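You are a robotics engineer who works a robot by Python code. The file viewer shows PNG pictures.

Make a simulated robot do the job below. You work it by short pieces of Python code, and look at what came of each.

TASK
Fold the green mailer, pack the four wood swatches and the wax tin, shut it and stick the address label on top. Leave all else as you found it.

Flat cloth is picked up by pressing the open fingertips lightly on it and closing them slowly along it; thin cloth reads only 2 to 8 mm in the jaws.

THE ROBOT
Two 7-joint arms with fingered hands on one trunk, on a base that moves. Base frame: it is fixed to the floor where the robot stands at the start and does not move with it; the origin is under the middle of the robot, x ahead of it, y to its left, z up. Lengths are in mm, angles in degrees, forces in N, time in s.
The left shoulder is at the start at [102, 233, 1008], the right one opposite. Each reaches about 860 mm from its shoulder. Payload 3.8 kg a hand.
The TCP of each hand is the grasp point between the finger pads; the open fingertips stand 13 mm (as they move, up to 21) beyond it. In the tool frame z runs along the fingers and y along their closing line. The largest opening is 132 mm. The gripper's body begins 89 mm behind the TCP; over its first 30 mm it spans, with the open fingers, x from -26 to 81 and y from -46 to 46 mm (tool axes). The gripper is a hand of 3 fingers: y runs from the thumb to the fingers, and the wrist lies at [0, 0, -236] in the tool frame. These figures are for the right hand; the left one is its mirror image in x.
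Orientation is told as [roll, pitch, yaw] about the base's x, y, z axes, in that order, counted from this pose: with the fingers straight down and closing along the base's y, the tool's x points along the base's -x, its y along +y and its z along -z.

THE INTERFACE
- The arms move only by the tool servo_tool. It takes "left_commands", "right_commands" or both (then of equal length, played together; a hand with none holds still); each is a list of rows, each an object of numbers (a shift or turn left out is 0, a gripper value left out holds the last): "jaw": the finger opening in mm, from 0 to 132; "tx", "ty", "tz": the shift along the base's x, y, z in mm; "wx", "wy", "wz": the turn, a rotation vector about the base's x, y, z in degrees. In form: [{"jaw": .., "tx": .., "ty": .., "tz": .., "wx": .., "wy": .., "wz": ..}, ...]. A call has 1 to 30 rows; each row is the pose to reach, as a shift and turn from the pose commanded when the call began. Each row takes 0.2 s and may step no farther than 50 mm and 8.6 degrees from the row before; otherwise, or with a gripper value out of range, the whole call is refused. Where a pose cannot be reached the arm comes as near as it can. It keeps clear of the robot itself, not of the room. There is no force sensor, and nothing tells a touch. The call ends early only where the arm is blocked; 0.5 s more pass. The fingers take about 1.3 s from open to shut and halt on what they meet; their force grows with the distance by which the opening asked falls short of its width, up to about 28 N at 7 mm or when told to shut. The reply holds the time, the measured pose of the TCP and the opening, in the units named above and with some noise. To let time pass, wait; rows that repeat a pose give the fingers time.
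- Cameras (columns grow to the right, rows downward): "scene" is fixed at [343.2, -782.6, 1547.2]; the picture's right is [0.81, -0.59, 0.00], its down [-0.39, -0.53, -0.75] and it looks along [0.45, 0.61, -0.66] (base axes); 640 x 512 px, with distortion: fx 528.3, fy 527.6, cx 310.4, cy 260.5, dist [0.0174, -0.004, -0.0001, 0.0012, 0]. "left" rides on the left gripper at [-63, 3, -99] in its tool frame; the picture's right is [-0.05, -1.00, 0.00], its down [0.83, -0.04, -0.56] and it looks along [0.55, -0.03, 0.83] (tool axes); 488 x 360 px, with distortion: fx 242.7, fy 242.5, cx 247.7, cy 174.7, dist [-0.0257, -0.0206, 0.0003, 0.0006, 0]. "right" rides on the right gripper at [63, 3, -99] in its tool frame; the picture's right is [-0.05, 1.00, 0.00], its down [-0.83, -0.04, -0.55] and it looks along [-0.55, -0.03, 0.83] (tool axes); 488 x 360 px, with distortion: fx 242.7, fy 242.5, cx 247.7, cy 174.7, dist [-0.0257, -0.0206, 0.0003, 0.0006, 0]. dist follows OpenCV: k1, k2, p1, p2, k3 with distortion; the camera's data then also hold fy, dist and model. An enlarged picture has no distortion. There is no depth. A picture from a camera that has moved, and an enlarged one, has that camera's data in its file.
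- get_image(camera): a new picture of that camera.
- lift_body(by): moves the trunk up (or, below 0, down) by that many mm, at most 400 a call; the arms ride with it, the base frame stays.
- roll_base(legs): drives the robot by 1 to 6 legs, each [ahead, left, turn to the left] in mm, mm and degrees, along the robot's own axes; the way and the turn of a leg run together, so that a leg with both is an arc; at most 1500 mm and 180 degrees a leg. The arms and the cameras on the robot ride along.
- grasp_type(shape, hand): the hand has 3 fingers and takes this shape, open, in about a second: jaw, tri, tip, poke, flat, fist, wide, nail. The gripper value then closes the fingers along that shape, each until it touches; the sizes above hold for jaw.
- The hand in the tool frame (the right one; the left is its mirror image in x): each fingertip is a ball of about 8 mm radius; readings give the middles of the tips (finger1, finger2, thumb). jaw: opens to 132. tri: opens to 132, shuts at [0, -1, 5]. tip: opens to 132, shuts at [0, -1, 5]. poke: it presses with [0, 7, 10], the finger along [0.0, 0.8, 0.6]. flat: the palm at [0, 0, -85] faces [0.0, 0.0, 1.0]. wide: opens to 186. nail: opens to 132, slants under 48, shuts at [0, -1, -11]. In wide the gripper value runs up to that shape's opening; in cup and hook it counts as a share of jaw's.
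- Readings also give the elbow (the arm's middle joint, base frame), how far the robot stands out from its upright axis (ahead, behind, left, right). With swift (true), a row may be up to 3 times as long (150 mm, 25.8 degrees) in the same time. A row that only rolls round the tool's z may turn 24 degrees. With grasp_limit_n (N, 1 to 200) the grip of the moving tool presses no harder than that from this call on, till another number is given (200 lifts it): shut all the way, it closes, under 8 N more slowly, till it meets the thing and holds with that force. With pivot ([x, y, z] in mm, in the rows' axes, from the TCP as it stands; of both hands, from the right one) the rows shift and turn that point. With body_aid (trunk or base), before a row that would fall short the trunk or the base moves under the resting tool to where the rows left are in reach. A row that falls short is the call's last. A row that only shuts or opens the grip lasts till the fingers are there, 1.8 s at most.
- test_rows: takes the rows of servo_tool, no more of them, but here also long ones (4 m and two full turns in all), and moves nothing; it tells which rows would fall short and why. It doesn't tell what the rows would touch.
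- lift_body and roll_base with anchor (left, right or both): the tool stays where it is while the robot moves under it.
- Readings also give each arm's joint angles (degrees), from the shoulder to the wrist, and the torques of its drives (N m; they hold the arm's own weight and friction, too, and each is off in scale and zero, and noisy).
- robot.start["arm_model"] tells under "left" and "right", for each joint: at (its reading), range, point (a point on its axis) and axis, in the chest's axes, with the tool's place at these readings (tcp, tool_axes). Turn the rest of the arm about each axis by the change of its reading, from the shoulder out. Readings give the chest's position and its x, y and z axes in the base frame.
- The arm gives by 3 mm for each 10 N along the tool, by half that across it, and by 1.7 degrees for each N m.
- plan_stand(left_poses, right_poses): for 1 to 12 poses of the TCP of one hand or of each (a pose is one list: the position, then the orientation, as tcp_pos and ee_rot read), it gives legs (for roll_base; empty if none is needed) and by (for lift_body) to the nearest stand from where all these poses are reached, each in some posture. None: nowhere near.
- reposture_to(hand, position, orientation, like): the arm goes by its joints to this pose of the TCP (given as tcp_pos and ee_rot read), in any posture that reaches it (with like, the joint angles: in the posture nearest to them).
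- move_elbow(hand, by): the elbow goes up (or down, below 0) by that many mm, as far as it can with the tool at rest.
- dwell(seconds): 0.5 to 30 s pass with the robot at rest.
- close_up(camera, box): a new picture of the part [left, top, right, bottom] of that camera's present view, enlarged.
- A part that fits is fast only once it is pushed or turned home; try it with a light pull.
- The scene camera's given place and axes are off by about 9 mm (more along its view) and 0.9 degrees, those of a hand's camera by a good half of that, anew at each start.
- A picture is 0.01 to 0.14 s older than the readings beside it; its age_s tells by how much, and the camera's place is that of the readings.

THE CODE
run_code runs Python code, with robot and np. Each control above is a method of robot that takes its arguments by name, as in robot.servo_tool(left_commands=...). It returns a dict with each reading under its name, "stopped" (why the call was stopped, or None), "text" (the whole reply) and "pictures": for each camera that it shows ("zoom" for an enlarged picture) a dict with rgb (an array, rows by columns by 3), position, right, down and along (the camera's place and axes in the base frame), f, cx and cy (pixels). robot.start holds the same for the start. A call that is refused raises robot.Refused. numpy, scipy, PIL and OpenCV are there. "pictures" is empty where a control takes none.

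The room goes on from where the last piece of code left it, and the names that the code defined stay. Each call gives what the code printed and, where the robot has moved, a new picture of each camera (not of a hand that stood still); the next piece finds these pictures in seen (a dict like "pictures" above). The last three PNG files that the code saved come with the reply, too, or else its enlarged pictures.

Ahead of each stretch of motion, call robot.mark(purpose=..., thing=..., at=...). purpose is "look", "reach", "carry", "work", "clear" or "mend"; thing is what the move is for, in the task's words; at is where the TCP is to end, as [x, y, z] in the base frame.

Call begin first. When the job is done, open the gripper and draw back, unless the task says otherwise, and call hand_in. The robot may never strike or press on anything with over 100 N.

Request:
begin()

```text
The code runs in /workdir/runs/start0.
time: 0.0
left_tcp_pos: [437.2, 44.6, 972.6]
left_ee_rot: [0.0, 0.0, 0.1]
left_finger_gap: 131.8
left_shape: jaw
left_fingertips: [[-12.4, 74.6, 4.9], [12.2, 73.3, 4.9], [-0.3, -75.4, 3.9]]
left_joint angles: [126.4, 46.7, -50.0, 102.9, -73.1, 115.2, 0.2]
left_joint torques: [15.04, 2.94, 5.83, -1.04, -0.01, -0.07, -0.05]
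left_elbow: [408.5, 310.6, 1077.9]
right_tcp_pos: [298.0, -322.4, 1090.7]
right_ee_rot: [0.0, -0.1, 0.0]
right_finger_gap: 131.8
right_shape: jaw
right_fingertips: [[11.5, 74.4, 4.6], [-11.7, 74.1, 5.9], [-0.7, -75.3, 3.7]]
right_joint angles: [61.4, 128.5, 16.8, 110.3, -36.9, 114.0, 135.8]
right_joint torques: [3.04, 8.28, 3.51, -3.51, -0.01, 0.05, -0.01]
right_elbow: [101.9, -498.3, 1183.2]
trunk travel left (down, up): [-300.0, 182.0]
robot x, y, heading: [-0.4, 0.8, 0.2]
stands out: [524.0, 289.0, 377.0, 578.0]
chest position: [55.4, -0.7, 1002.3]
chest axes: [[0.8433, 0.0, -0.5375], [0.0, 1.0, 0.0], [0.5375, 0.0, 0.8433]]
at 0 s; pictures: scene, right, left
```

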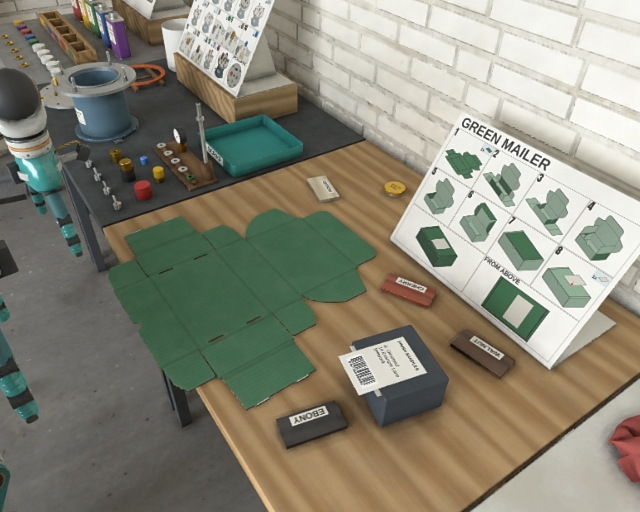

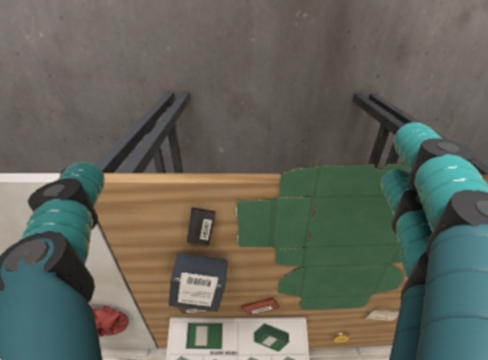

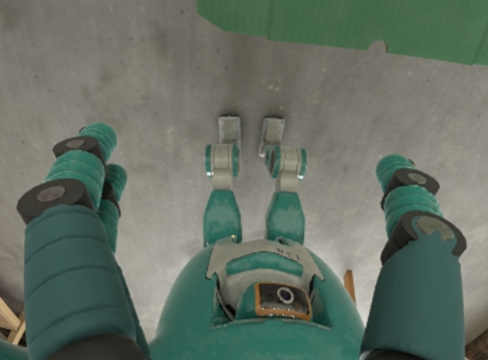

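```python
print(robot.start.keys())
print(robot.start['text'])
from PIL import Image
def save(p,name):
    Image.fromarray(p['rgb']).save(name)
z=robot.close_up(camera='scene',box=[385,105,640,375])
print(z.keys(), z['pictures'].keys(), z['text'])
p=z['pictures']['zoom']; print({k:(v if k!='rgb' else v.shape) for k,v in p.items()})
save(p,'card.png')
z=robot.close_up(camera='scene',box=[100,190,390,420]); save(z['pictures']['zoom'],'mailer.png')
print(robot.start['arm_model'])
```

```text
dict_keys(['stopped', 'text', 'time', 'left_tcp_pos', 'left_ee_rot', 'left_finger_gap', 'left_shape', 'left_fingertips', 'left_joint angles', 'left_joint torques', 'left_elbow', 'right_tcp_pos', 'right_ee_rot', 'right_finger_gap', 'right_shape', 'right_fingertips', 'right_joint angles', 'right_joint torques', 'right_elbow', 'trunk travel left (down, up)', 'robot x, y, heading', 'stands out', 'chest position', 'chest axes', 'pictures', 'arm_model'])
time: 0.0
left_tcp_pos: [437.2, 44.6, 972.6]
left_ee_rot: [0.0, 0.0, 0.1]
left_finger_gap: 131.8
left_shape: jaw
left_fingertips: [[-12.4, 74.6, 4.9], [12.2, 73.3, 4.9], [-0.3, -75.4, 3.9]]
left_joint angles: [126.4, 46.7, -50.0, 102.9, -73.1, 115.2, 0.2]
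left_joint torques: [15.04, 2.94, 5.83, -1.04, -0.01, -0.07, -0.05]
left_elbow: [408.5, 310.6, 1077.9]
right_tcp_pos: [298.0, -322.4, 1090.7]
right_ee_rot: [0.0, -0.1, 0.0]
right_finger_gap: 131.8
right_shape: jaw
right_fingertips: [[11.5, 74.4, 4.6], [-11.7, 74.1, 5.9], [-0.7, -75.3, 3.7]]
right_joint angles: [61.4, 128.5, 16.8, 110.3, -36.9, 114.0, 135.8]
right_joint torques: [3.04, 8.28, 3.51, -3.51, -0.01, 0.05, -0.01]
right_elbow: [101.9, -498.3, 1183.2]
trunk travel left (down, up): [-300.0, 182.0]
robot x, y, heading: [-0.4, 0.8, 0.2]
stands out: [524.0, 289.0, 377.0, 578.0]
chest position: [55.4, -0.7, 1002.3]
chest axes: [[0.8433, 0.0, -0.5375], [0.0, 1.0, 0.0], [0.5375, 0.0, 0.8433]]
dict_keys(['stopped', 'text', '1.90 times; it has an f, cx and cy of its own', 'pictures']) dict_keys(['zoom']) 1.90 times; it has an f, cx and cy of its own
{'position': array([ 343.2, -782.6, 1547.2]), 'right': array([ 0.8069, -0.5907,  0.    ]), 'down': array([-0.3882, -0.5302, -0.7538]), 'along': array([ 0.4453,  0.6082, -0.6572]), 'f': 1002.3, 'cx': 13.4, 'cy': 294.7, 'age_s': 0.028, 'rgb': (512, 640, 3)}
{'left': {'at': [126.38, 46.75, -49.97, 102.85, -73.07, 115.16, 0.22], 'range': [[-66.0, 170.0], [-23.0, 147.0], [-147.0, 147.0], [2.0, 144.0], [-164.0, 164.0], [-115.0, 115.0], [-172.0, 172.0]], 'point': [[20.0, 173.9, 0.0], [36.4, 233.3, 31.0], [104.2, 264.1, 92.8], [259.9, 310.8, 252.1], [257.6, 228.1, 307.9], [210.8, 45.0, 380.1], [240.3, 45.0, 333.7]], 'axis': [[0.0, -0.9553, -0.2955], [-0.5932, -0.2379, 0.7691], [-0.7003, -0.3188, -0.6387], [0.7097, -0.4079, -0.5745], [0.2312, 0.9051, -0.3569], [0.8433, -0.0035, 0.5374], [-0.5374, 0.0002, 0.8433]], 'slides': [False, False, False, False, False, False, False], 'tcp': [337.8, 44.9, 180.8], 'tool_axes': [[-0.8433, -0.0003,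 -0.5374], [-0.0002, 1.0, -0.0003], [0.5374, -0.0002, -0.8433]]}, 'right': {'at': [61.43, 128.48, 16.8, 110.34, -36.92, 114.01, 135.76], 'range': [[-66.0, 170.0], [-23.0, 147.0], [-147.0, 147.0], [2.0, 144.0], [-164.0, 164.0], [-115.0, 115.0], [-172.0, 172.0]], 'point': [[20.0, -173.9, 0.0], [37.9, -239.8, 10.2], [7.1, -320.9, 52.8], [-58.4, -498.8, 178.9], [-34.6, -455.7, 265.7], [29.8, -323.4, 404.5], [59.4, -323.4, 358.2]], 'axis': [[0.0, -0.9553, 0.2955], [-0.4782, -0.2595, -0.839], [-0.3189, -0.8388, 0.4412], [-0.9216, 0.3831, 0.0622], [0.3183, 0.6542, 0.6861], [-0.6033, 0.698, -0.3857], [0.5385, -0.0002, -0.8426]], 'slides': [False, False, False, False, False, False, False], 'tcp': [157.1, -323.4, 205.4], 'tool_axes': [[-0.8426, 0.0006, -0.5385], [0.0006, 1.0, 0.0001], [0.5385, -0.0002, -0.8426]]}}
at 0 s; pictures: card.png, mailer.png
```

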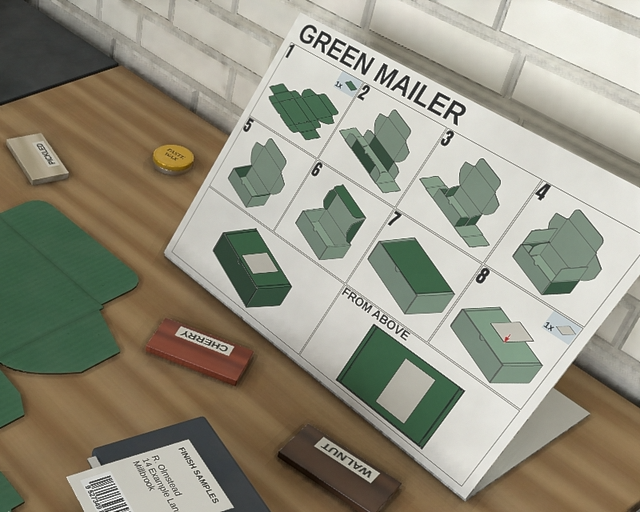

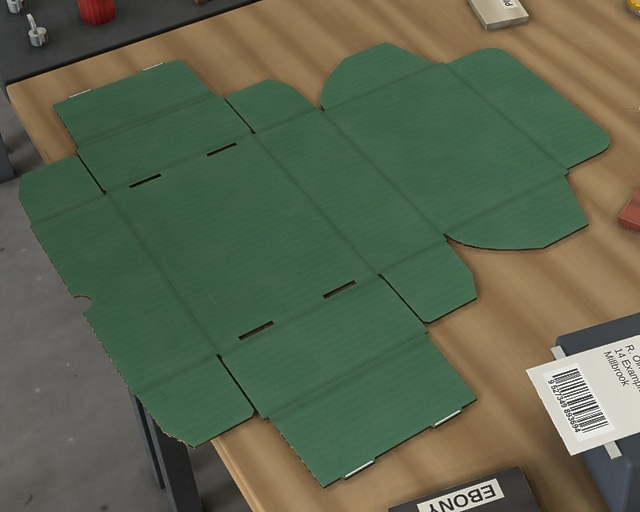

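```python
import cv2
def zoom(cam,box,name=None):
    z=robot.close_up(camera=cam,box=list(box))
    p=z['pictures']['zoom']
    if name: save(p,name)
    return p
a=zoom('scene',[432,125,538,210],'a.png')
b=zoom('scene',[520,175,626,265],'b.png')
c=zoom('scene',[405,170,511,255],'c.png')
```

```text
at 0 s; pictures: a.png, b.png, c.png
```

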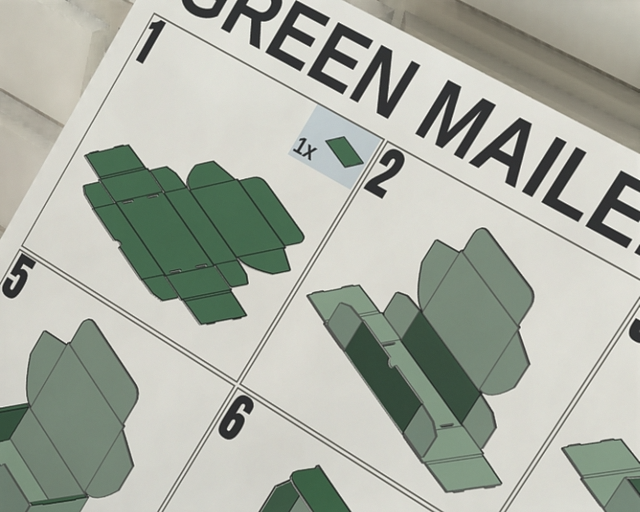

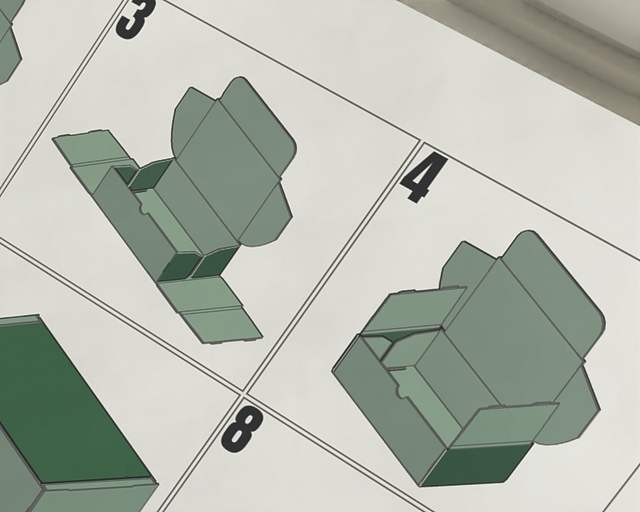

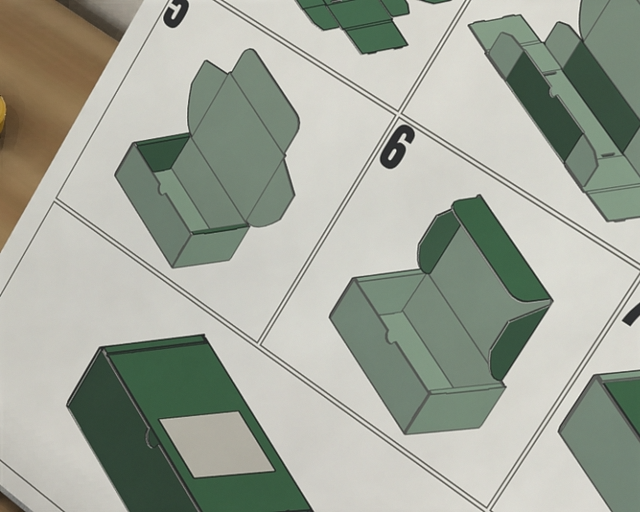

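```python
a=zoom('scene',[490,220,615,320],'a.png')
b=zoom('scene',[405,215,560,350],'b.png')
c=zoom('scene',[325,315,465,435],'c.png')
```

```text
at 0 s; pictures: a.png, b.png, c.png
```

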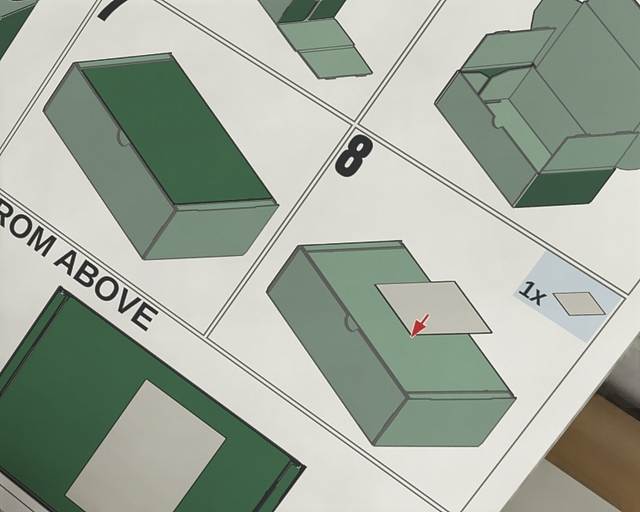

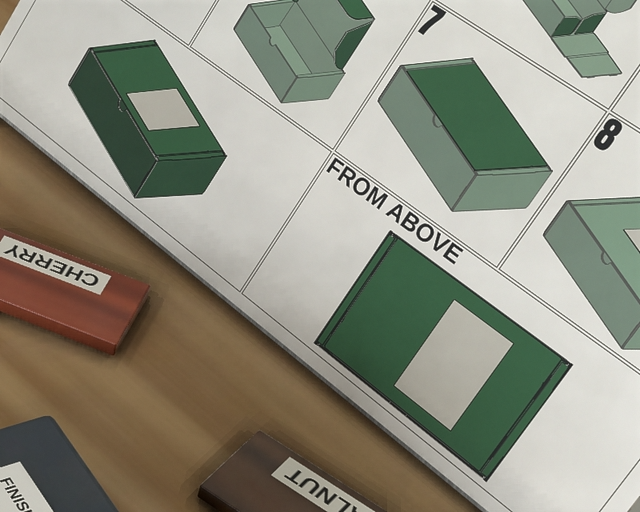

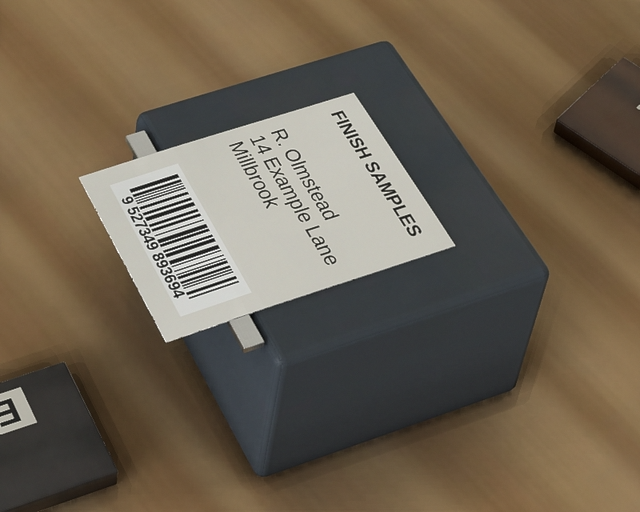

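```python
S=robot.start['pictures']
for k in S: print(k,{a:(b if a!='rgb' else b.shape) for a,b in S[k].items()})
zr=zoom('right',[225,150,425,320],'a.png')
zl=zoom('left',[180,0,488,90],'b.png')
zr2=zoom('right',[80,160,300,360],'c.png')
for p in (zr,zl,zr2): print({a:(b if a!='rgb' else b.shape) for a,b in p.items()})
```

```text
scene {'position': array([ 343.2, -782.6, 1547.2]), 'right': array([ 0.8069, -0.5907,  0.    ]), 'down': array([-0.3882, -0.5302, -0.7538]), 'along': array([ 0.4453,  0.6082, -0.6572]), 'f': 528.3, 'cx': 310.4, 'cy': 260.5, 'fy': 527.6, 'dist': array([ 0.0174, -0.004 , -0.0001,  0.0012,  0.    ]), 'model': 'radial', 'age_s': 0.028, 'rgb': (512, 640, 3)}
right {'position': array([ 234.8, -320.4, 1188.7]), 'right': array([ 5.290e-02,  9.986e-01, -1.000e-04]), 'down': array([ 0.8308, -0.044 ,  0.5548]), 'along': array([ 0.5541, -0.0294, -0.832 ]), 'f': 242.7, 'cx': 247.7, 'cy': 174.7, 'fy': 242.5, 'dist': array([-0.0257, -0.0206,  0.0003,  0.0006,  0.    ]), 'model': 'radial', 'age_s': 0.037, 'rgb': (360, 488, 3)}
left {'position': array([ 498.8,   47.7, 1071.6]), 'right': array([ 0.0523, -0.9986,  0.001 ]), 'down': array([-0.8309, -0.0431,  0.5547]), 'along': array([-0.5539, -0.0298, -0.832 ]), 'f': 242.7, 'cx': 247.7, 'cy': 174.7, 'fy': 242.5, 'dist': array([-0.0257, -0.0206,  0.0003,  0.0006,  0.    ]), 'model': 'radial', 'age_s': 0.047, 'rgb': (360, 488, 3)}
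{'position': array([ 234.8, -320.4, 1188.7]), 'right': array([ 5.290e-02,  9.986e-01, -1.000e-04]), 'down': array([ 0.8308, -0.044 ,  0.5548]), 'along': array([ 0.5541, -0.0294, -0.832 ]), 'f': 492.6, 'cx': 79.3, 'cy': 51.2, 'age_s': 0.037, 'rgb': (360, 488, 3)}
{'position': array([ 498.8,   47.7, 1071.6]), 'right': array([ 0.0523, -0.9986,  0.001 ]), 'down': array([-0.8309, -0.0431,  0.5547]), 'along': array([-0.5539, -0.0298, -0.832 ]), 'f': 342.4, 'cx': 98.1, 'cy': 382.1, 'age_s': 0.047, 'rgb': (360, 488, 3)}
{'position': array([ 234.8, -320.4, 1188.7]), 'right': array([ 5.290e-02,  9.986e-01, -1.000e-04]), 'down': array([ 0.8308, -0.044 ,  0.5548]), 'along': array([ 0.5541, -0.0294, -0.832 ]), 'f': 410.5, 'cx': 349.9, 'cy': 25.4, 'age_s': 0.037, 'rgb': (360, 488, 3)}
at 0 s; pictures: a.png, b.png, c.png
```

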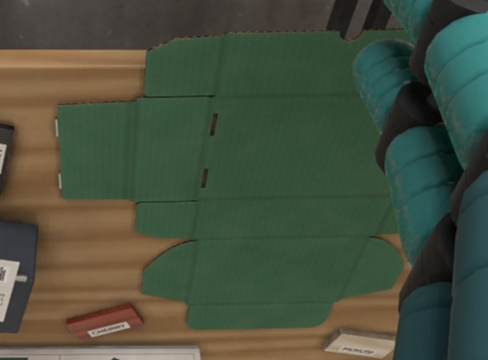

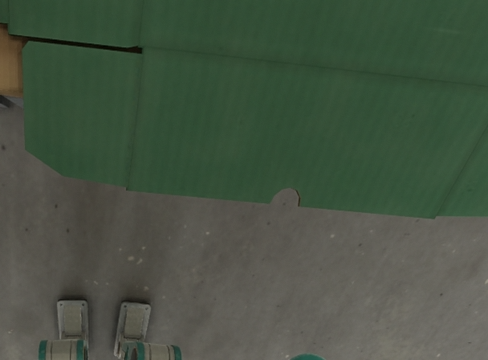

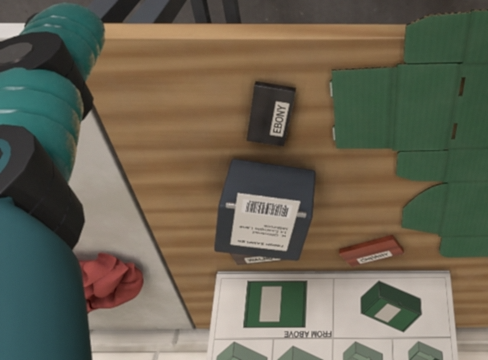

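```python
from scipy.spatial.transform import Rotation as Rot
from scipy.optimize import least_squares
np.set_printoptions(precision=1,suppress=True,linewidth=160)
def camR(p): return np.array([p['right'],p['down'],p['along']])
def ray(p,uv):
    u,v=uv
    if 'dist' in p and p.get('dist') is not None:
        K=np.array([[p['f'],0,p['cx']],[0,p.get('fy',p['f']),p['cy']],[0,0,1.]])
        x,y=cv2.undistortPoints(np.array([[[u,v]]],float),K,np.array(p['dist'],float))[0,0]
    else:
        x,y=(u-p['cx'])/p['f'],(v-p['cy'])/p['f']
    d=camR(p).T@np.array([x,y,1.]); return np.array(p['position'],float),d/np.linalg.norm(d)
def proj(p,X):
    X=np.atleast_2d(np.array(X,float))
    c=(X-p['position'])@camR(p).T
    x=c[:,0]/c[:,2]; y=c[:,1]/c[:,2]
    if 'dist' in p and p.get('dist') is not None:
        k1,k2,p1,p2,k3=p['dist']; r2=x*x+y*y; f=1+k1*r2+k2*r2*r2
        x,y=x*f+2*p1*x*y+p2*(r2+2*x*x), y*f+p1*(r2+2*y*y)+2*p2*x*y
    return np.stack([x*p['f']+p['cx'],y*p.get('fy',p['f'])+p['cy']],1)
def onz(p,uv,z):
    o,d=ray(p,uv); return o+d*(z-o[2])/d[2]
def tri(*obs):
    A=np.zeros((3,3));b=np.zeros(3);rs=[]
    for p,uv in obs:
        o,d=ray(p,uv); M=np.eye(3)-np.outer(d,d); A+=M; b+=M@o; rs.append((o,M))
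    X=np.linalg.solve(A,b); return X,[round(float(np.linalg.norm(M@(X-o))),1) for o,M in rs]
def grid(p,name,sc=2,step=20):
    im=cv2.resize(p['rgb'],None,fx=sc,fy=sc,interpolation=cv2.INTER_CUBIC)
    Image.fromarray(im).save(name)
zs0=zoom('scene',[100,190,390,420])
grid(zs0,'a.png',2); grid(zr,'b.png',3); grid(zl,'c.png',2)
print({a:(b if a!='rgb' else b.shape) for a,b in zs0.items()})
```

```text
{'position': array([ 343.2, -782.6, 1547.2]), 'right': array([ 0.8, -0.6,  0. ]), 'down': array([-0.4, -0.5, -0.8]), 'along': array([ 0.4,  0.6, -0.7]), 'f': 1167.2, 'cx': 464.3, 'cy': 157.7, 'age_s': 0.028, 'rgb': (512, 640, 3)}
at 0 s; pictures: a.png, b.png, c.png
```

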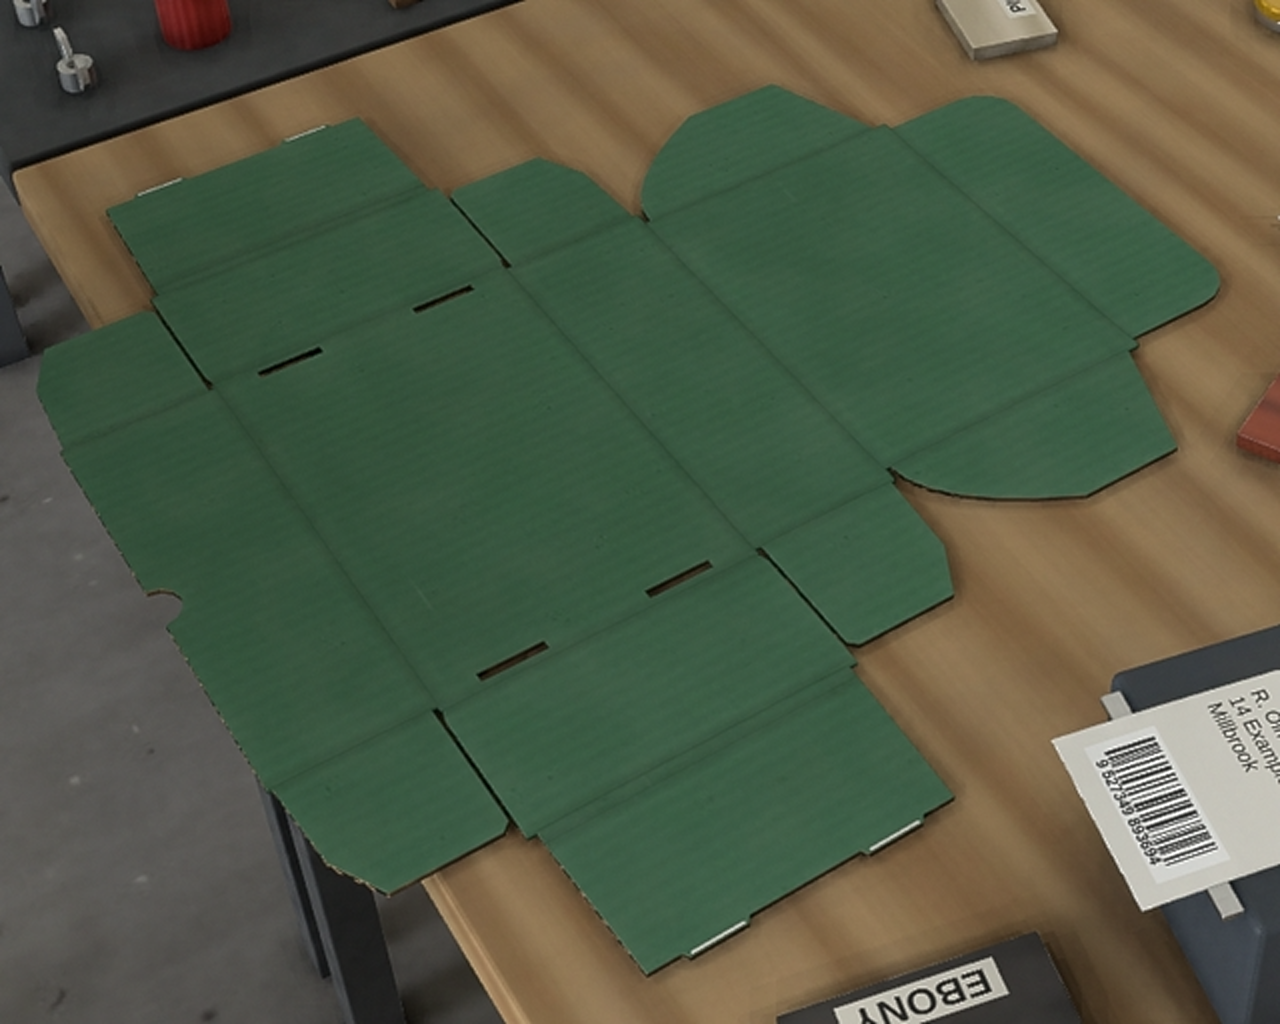

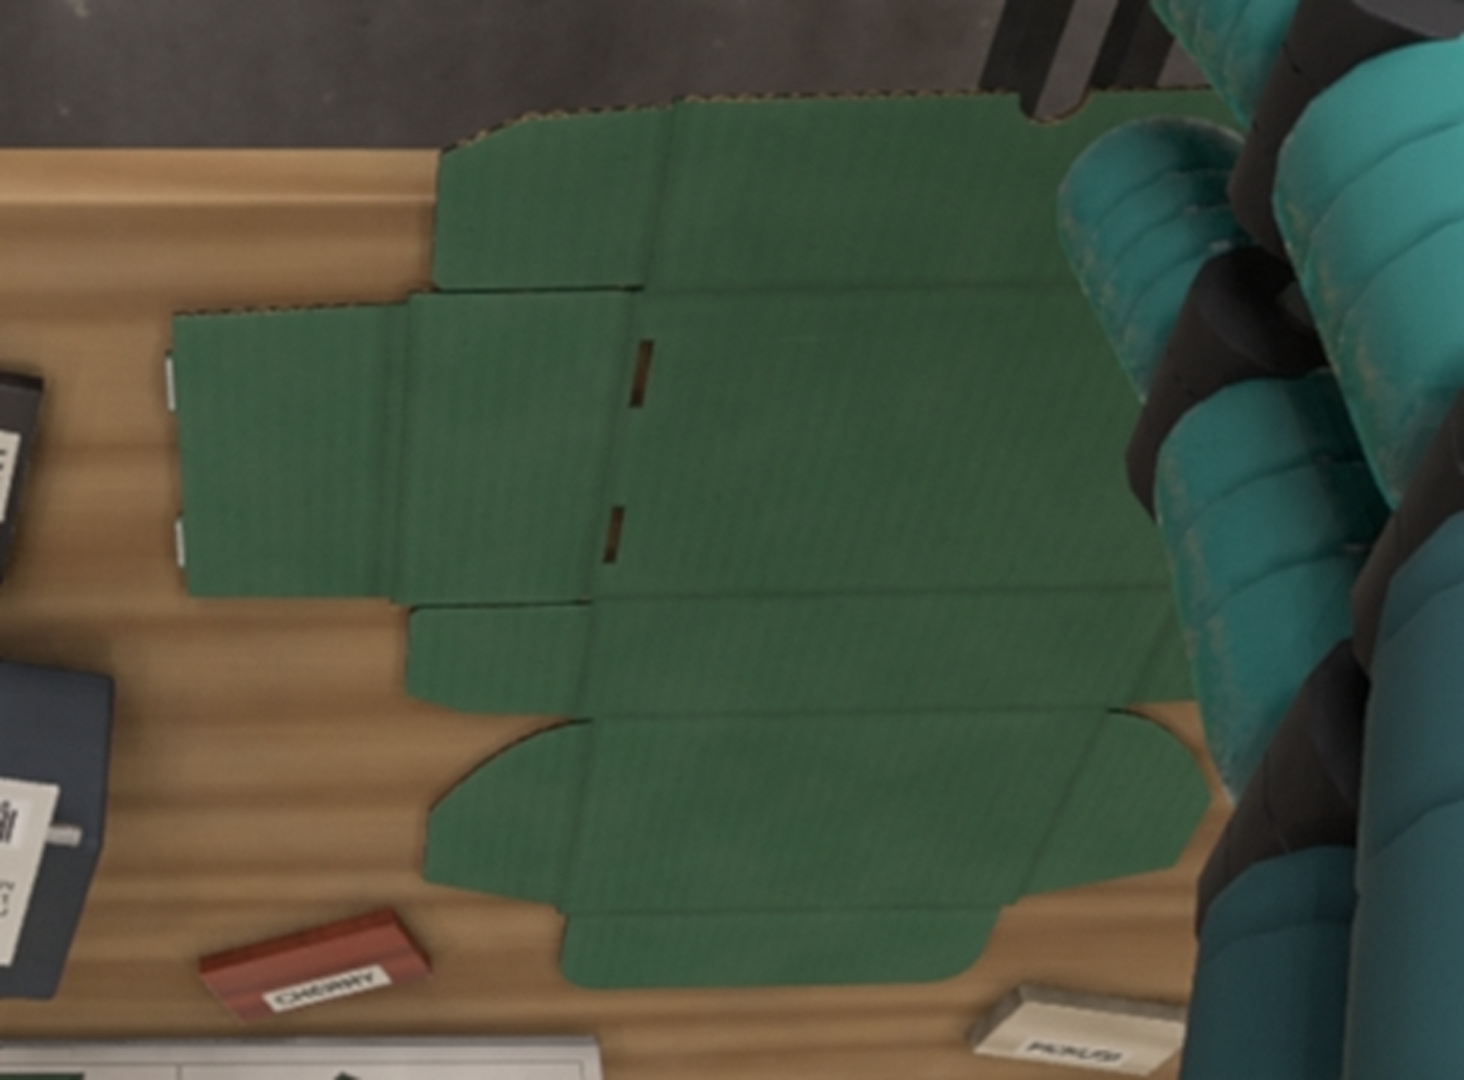

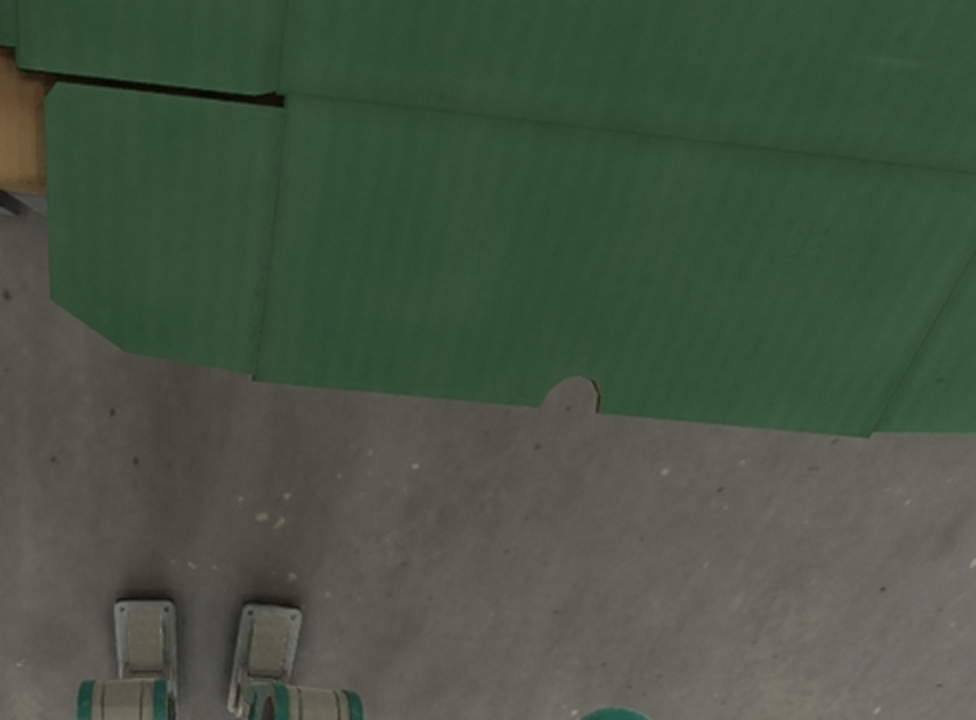

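```python
def s(uv,k): return ((uv[0]+.5)/k-.5,(uv[1]+.5)/k-.5)
C={
'innerR_near':((647,973),(174,316),None),
'innerR_far':((955,797),(189,596),None),
'slotR_near':((513,661),(642,373),None),
'slotR_far':((679,579),(613,535),None),
'slitFR':((437,711),(643,288),None),
'slitBR':((759,550),(591,603),None),
'lidR0':((890,470),(591,720),None),
'lidR1':((1138,346),(556,911),None),
'dustR_b':((1177,449),(424,879),None),
'dustR_a':((1088,495),(431,808),None),
'notchR':((168,628),(1017,95),(598,413)),
'notchL':((147,592),(1090,92),(540,407)),
'lidL0':((647,218),(1110,711),None),
'lidL1':((886,125),(1015,903),None),
'dustL_b':((772,85),(1175,865),None),
'dustL_a':((692,115),(1211,798),None),
'frontR':((268,787),(675,103),(870,437)),
'frontL':((62,453),None,(253,379)),
'slitFL':((210,385),None,(284,101)),
}
for k,(a,b,c) in C.items():
    obs=[]
    if a: obs.append((zs0,s(a,2)))
    if b: obs.append((zr,s(b,3)))
    if c: obs.append((zl,s(c,2)))
    print(k,*tri(*obs))
    if b and c: print('   hand only',*tri(*obs[1:]))
```

```text
innerR_near [ 533.9 -353.5  836.6] [5.2, 5.2]
innerR_far [ 665.5 -357.7  836.6] [6.0, 6.0]
slotR_near [ 563.3 -205.3  839.9] [6.4, 6.4]
slotR_far [ 638.5 -207.5  839.9] [6.9, 6.9]
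slitFR [ 528.1 -209.   839.5] [5.7, 5.7]
slitBR [ 674.2 -212.4  839.2] [6.5, 6.5]
lidR0 [ 745.2 -206.1  838. ] [7.1, 7.1]
lidR1 [ 880.3 -210.1  839. ] [8.2, 8.2]
dustR_b [ 852.1 -269.   838.2] [7.2, 7.2]
dustR_a [ 804.9 -266.4  835.6] [7.6, 7.6]
notchR [473.5 -91.4 816.6] [10.6, 10.8, 4.5]
   hand only [478.1 -95.6 805.3] [2.9, 2.9]
notchL [473.9 -70.2 818.1] [11.3, 11.2, 4.6]
   hand only [478.5 -74.2 805.7] [2.4, 2.4]
lidL0 [747.6  -5.7 841.7] [9.8, 9.8]
lidL1 [885.8  -8.5 838.9] [9.3, 9.3]
dustL_b [857.4  52.  840.3] [9.7, 9.7]
dustL_a [810.   53.1 840.3] [10.4, 10.4]
frontR [ 471.6 -190.9  815.1] [10.9, 12.1, 5.5]
   hand only [ 476.  -198.1  802.9] [3.7, 3.7]
frontL [475.1  30.4 829.6] [6.5, 6.5]
slitFL [540.1  28.1 836.3] [3.0, 3.0]
at 0 s; pictures: none, as the robot has not moved
```

```python
z1=zoom('scene',[205,325,325,421],'a.png')
z2=zoom('scene',[275,225,395,321],'b.png')
z3=zoom('scene',[105,305,225,401],'c.png')
for p in (z1,z2,z3): print(p['f'],p['cx'],p['cy'])
```

```text
2816.9 562.0 -344.0
2812.6 189.2 189.3
2817.4 1094.5 -237.4
at 0 s; pictures: a.png, b.png, c.png
```

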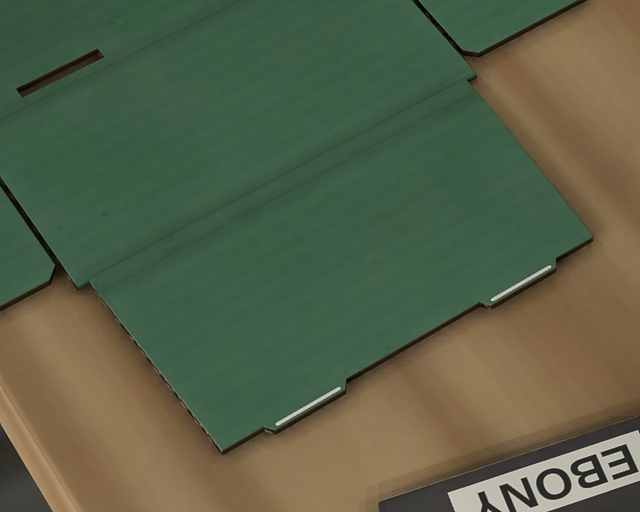

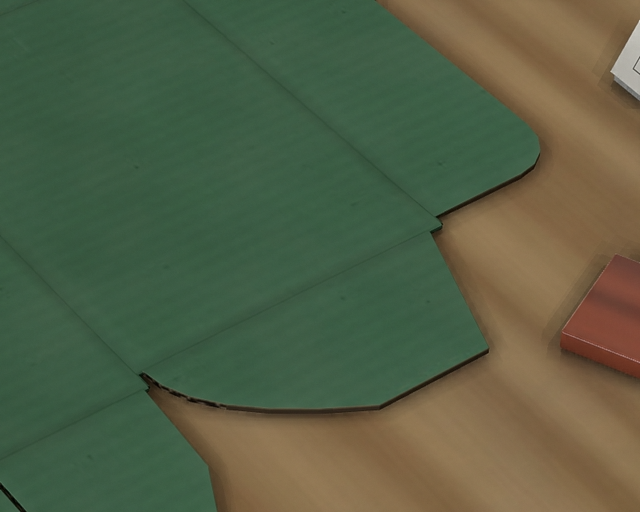

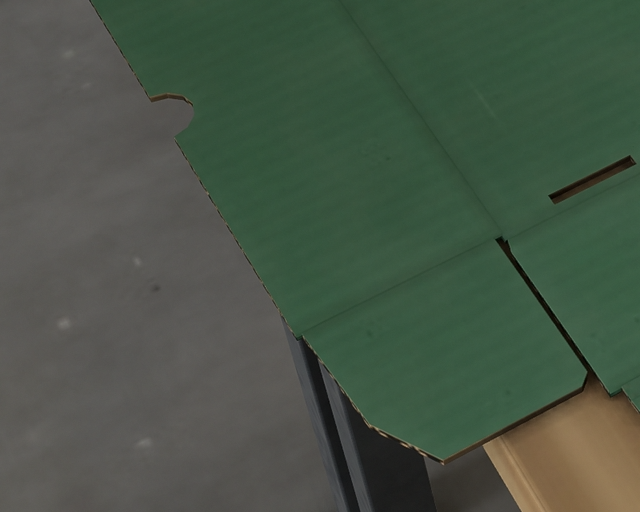

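```python
z4=zoom('scene',[0,140,150,260],'a.png')
z5=zoom('scene',[0,330,120,426],'b.png')
z6=zoom('scene',[295,140,420,240],'c.png')
def tipsW(r,h):
    R=toolR(r[h+'_ee_rot']); return np.array(r[h+'_tcp_pos'])+np.array(r[h+'_fingertips'])@R.T
R0=np.diag([-1.,1,-1])
def toolR(rpy): return Rot.from_euler('xyz',rpy,degrees=True).as_matrix()@R0
for h,p in (('left',z4),('right',z5)):
    T=tipsW(robot.start,h); print(T); print(proj(p,T))
for h in ('left','right'):
    print(h,proj(S[h],tipsW(robot.start,h)))
```

```text
[[449.5 119.2 967.7]
 [424.9 117.9 967.7]
 [437.6 -30.8 968.7]]
[[290.2 323.3]
 [233.1 345. ]
 [378.9 516.1]]
[[ 286.5 -248.  1086.1]
 [ 309.7 -248.3 1084.8]
 [ 298.7 -397.7 1087. ]]
[[-38.3  32.6]
 [ 78.8 -10.9]
 [215.9 503.4]]
left [[ 89.5 132.6]
 [106.1 176.2]
 [395.5 169.1]]
right [[407.9 138.1]
 [392.6 177.5]
 [103.2 174.9]]
at 0 s; pictures: a.png, b.png, c.png
```

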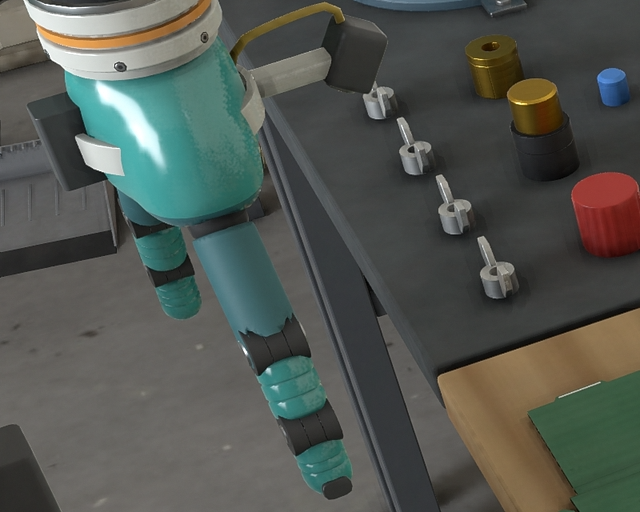

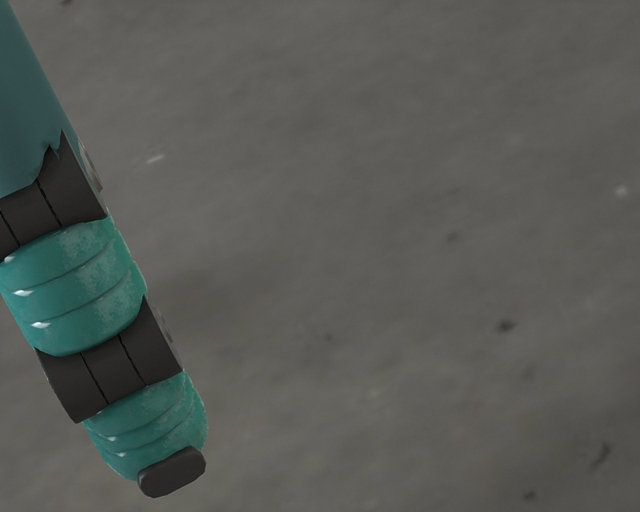

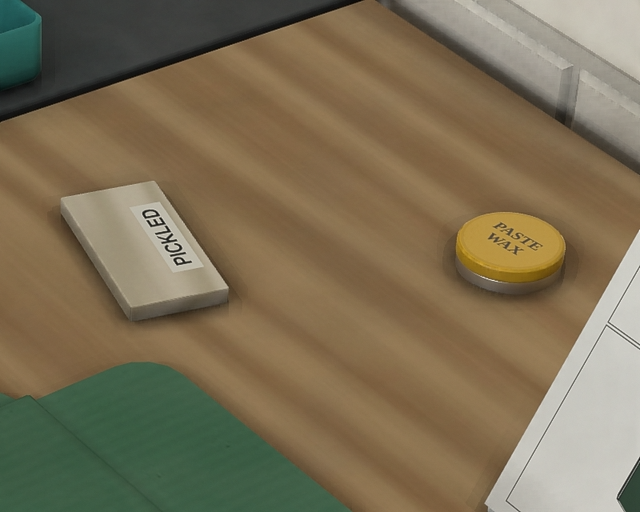

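```python
zt={}
zt['r_th']=zoom('right',[40,145,130,211]); zt['r_f']=zoom('right',[350,110,470,200])
zt['l_th']=zoom('left',[355,140,445,206]); zt['l_f']=zoom('left',[50,110,170,200])
ims=[]
for k,h in (('r_th','right'),('r_f','right'),('l_th','left'),('l_f','left')):
    p=zt[k]; im=p['rgb'].copy()
    T=tipsW(robot.start,h)
    for X,q in zip(T,proj(p,T)):
        d=(X-p['position'])@p['along']
        cv2.circle(im,(int(q[0]),int(q[1])),int(8*p['f']/d),(255,0,0),1)
    ims.append(im); print(k,p['f'],p['cx'],p['cy'],proj(p,T))
Image.fromarray(np.vstack([np.hstack(ims[:2]),np.hstack(ims[2:])])).save('a.png')
```

```text
r_th 1223.8 1086.6 163.0 [[1907.3  -24.7]
 [1825.6  176.9]
 [ 348.1  163.7]]
r_f 912.3 -386.7 257.9 [[ 225.1  118. ]
 [ 164.2  268.3]
 [-937.2  258.4]]
l_th 1245.9 -553.9 189.2 [[-1380.9   -31. ]
 [-1290.2   196.8]
 [  214.    159.8]]
l_f 933.1 787.8 258.8 [[ 168.4   93.9]
 [ 236.4  264.5]
 [1362.9  236.8]]
at 0 s; pictures: a.png
```

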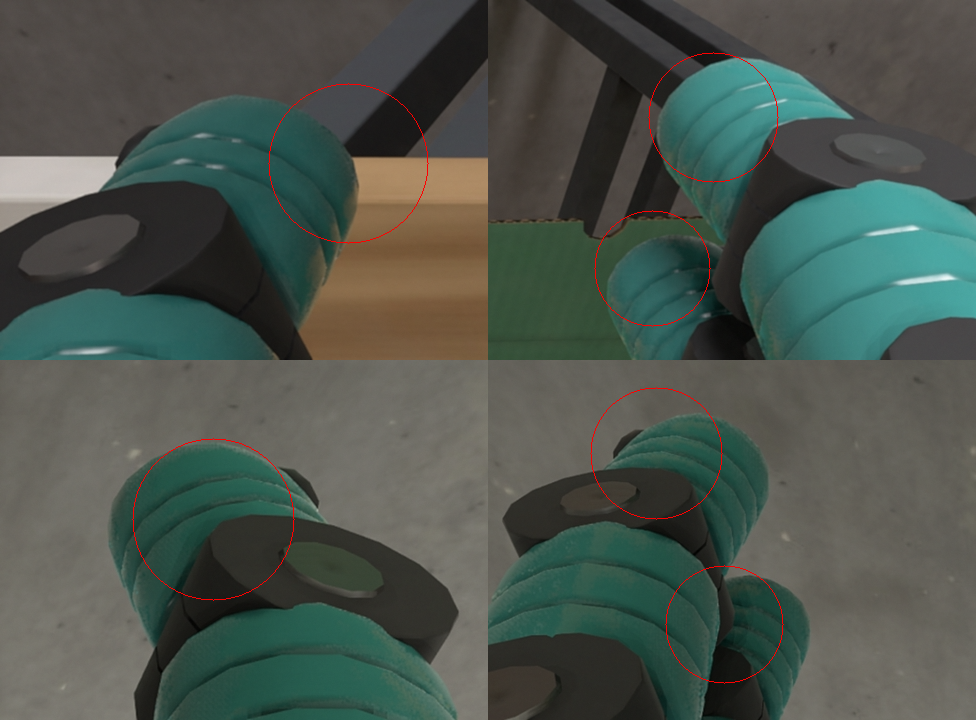

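```python
zd=zoom('scene',[265,315,485,460]); grid(zd,'a.png',2)
zr3=zoom('right',[150,200,300,320]); grid(zr3,'b.png',2)
zr4=zoom('right',[230,270,410,360]); grid(zr4,'c.png',2)
```

```text
at 0 s; pictures: a.png, b.png, c.png
```

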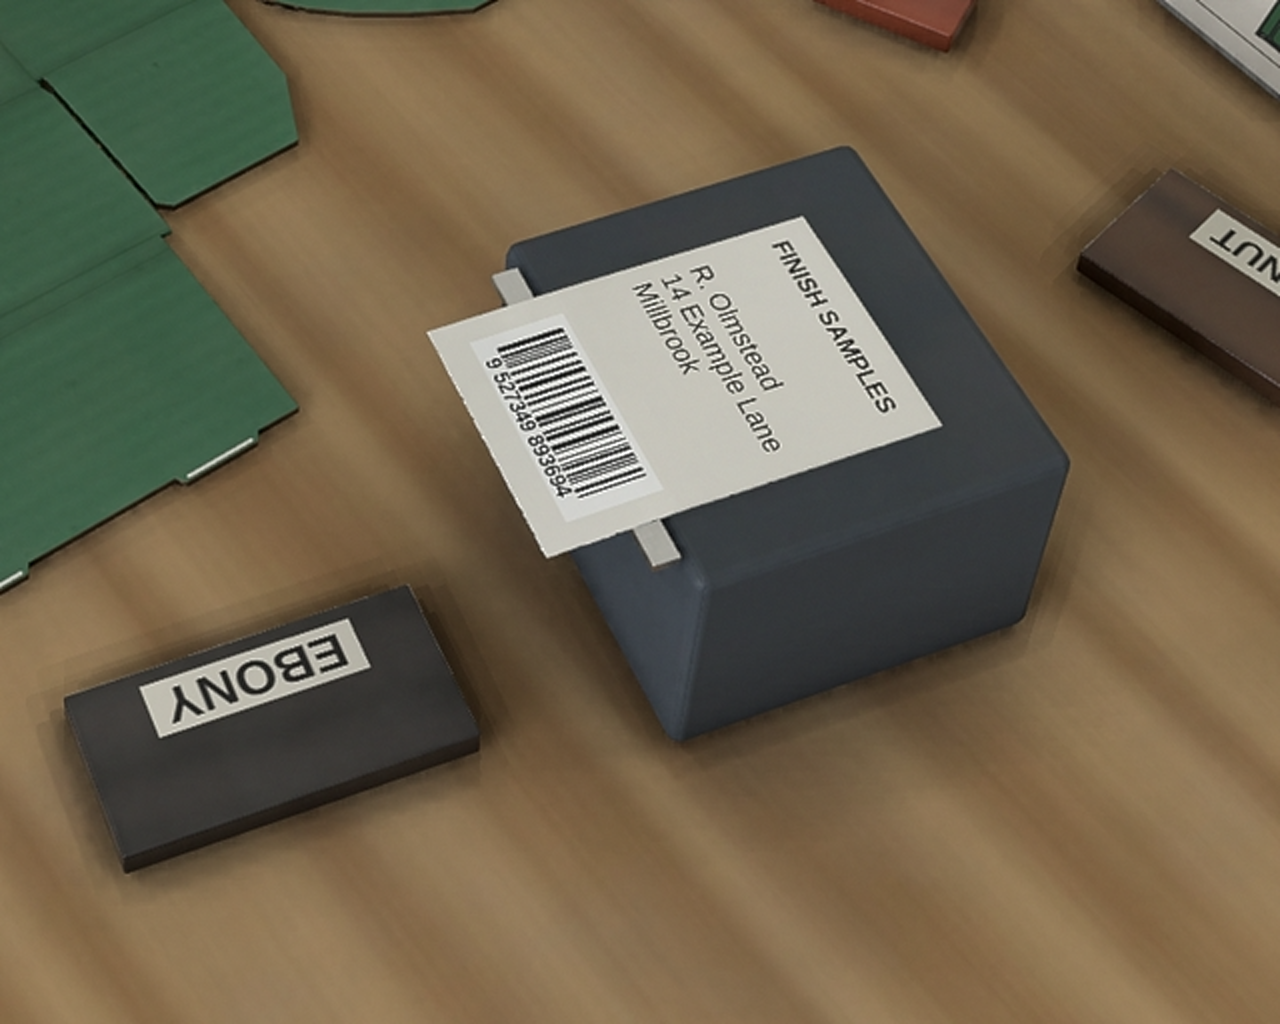

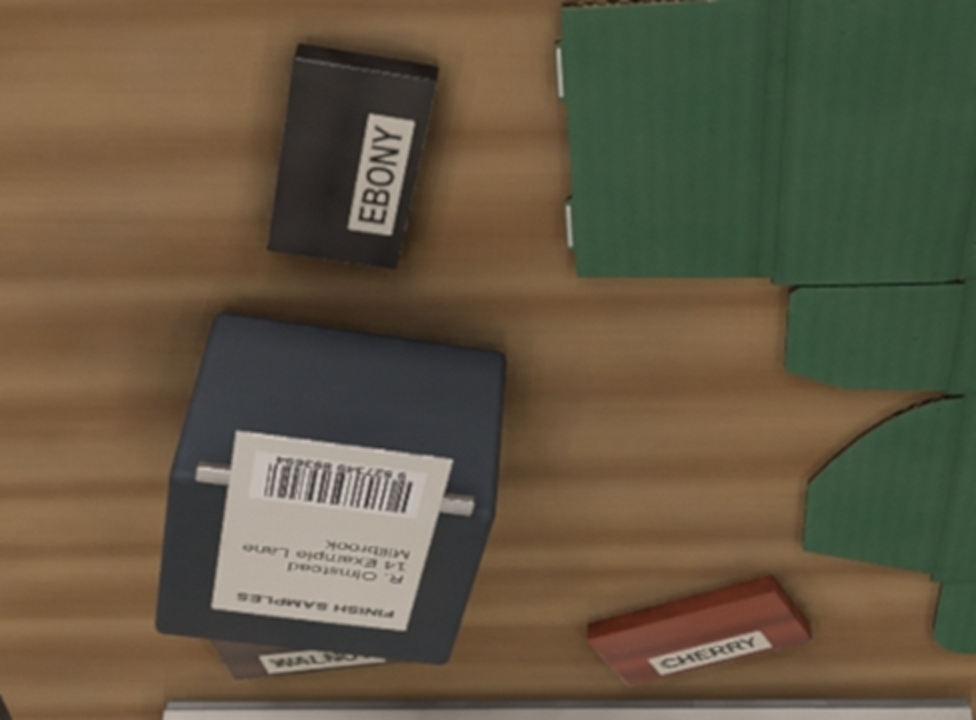

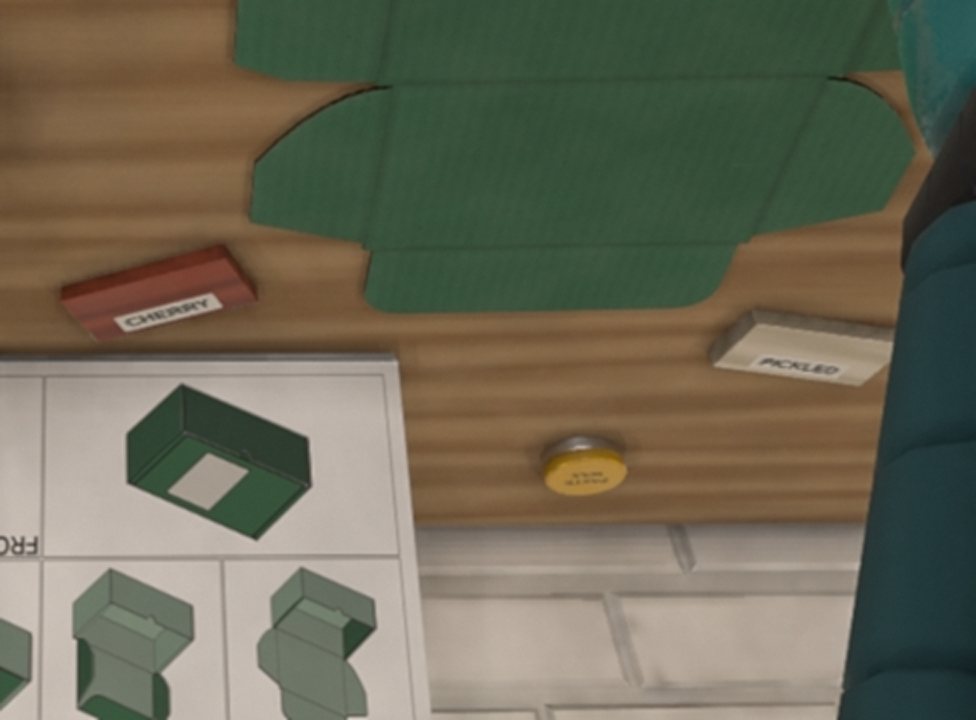

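```python
ze=zoom('scene',[370,255,530,390]); grid(ze,'a.png',2)
zf=zoom('scene',[90,130,420,300]); grid(zf,'b.png',2)
```

```text
at 0 s; pictures: a.png, b.png
```

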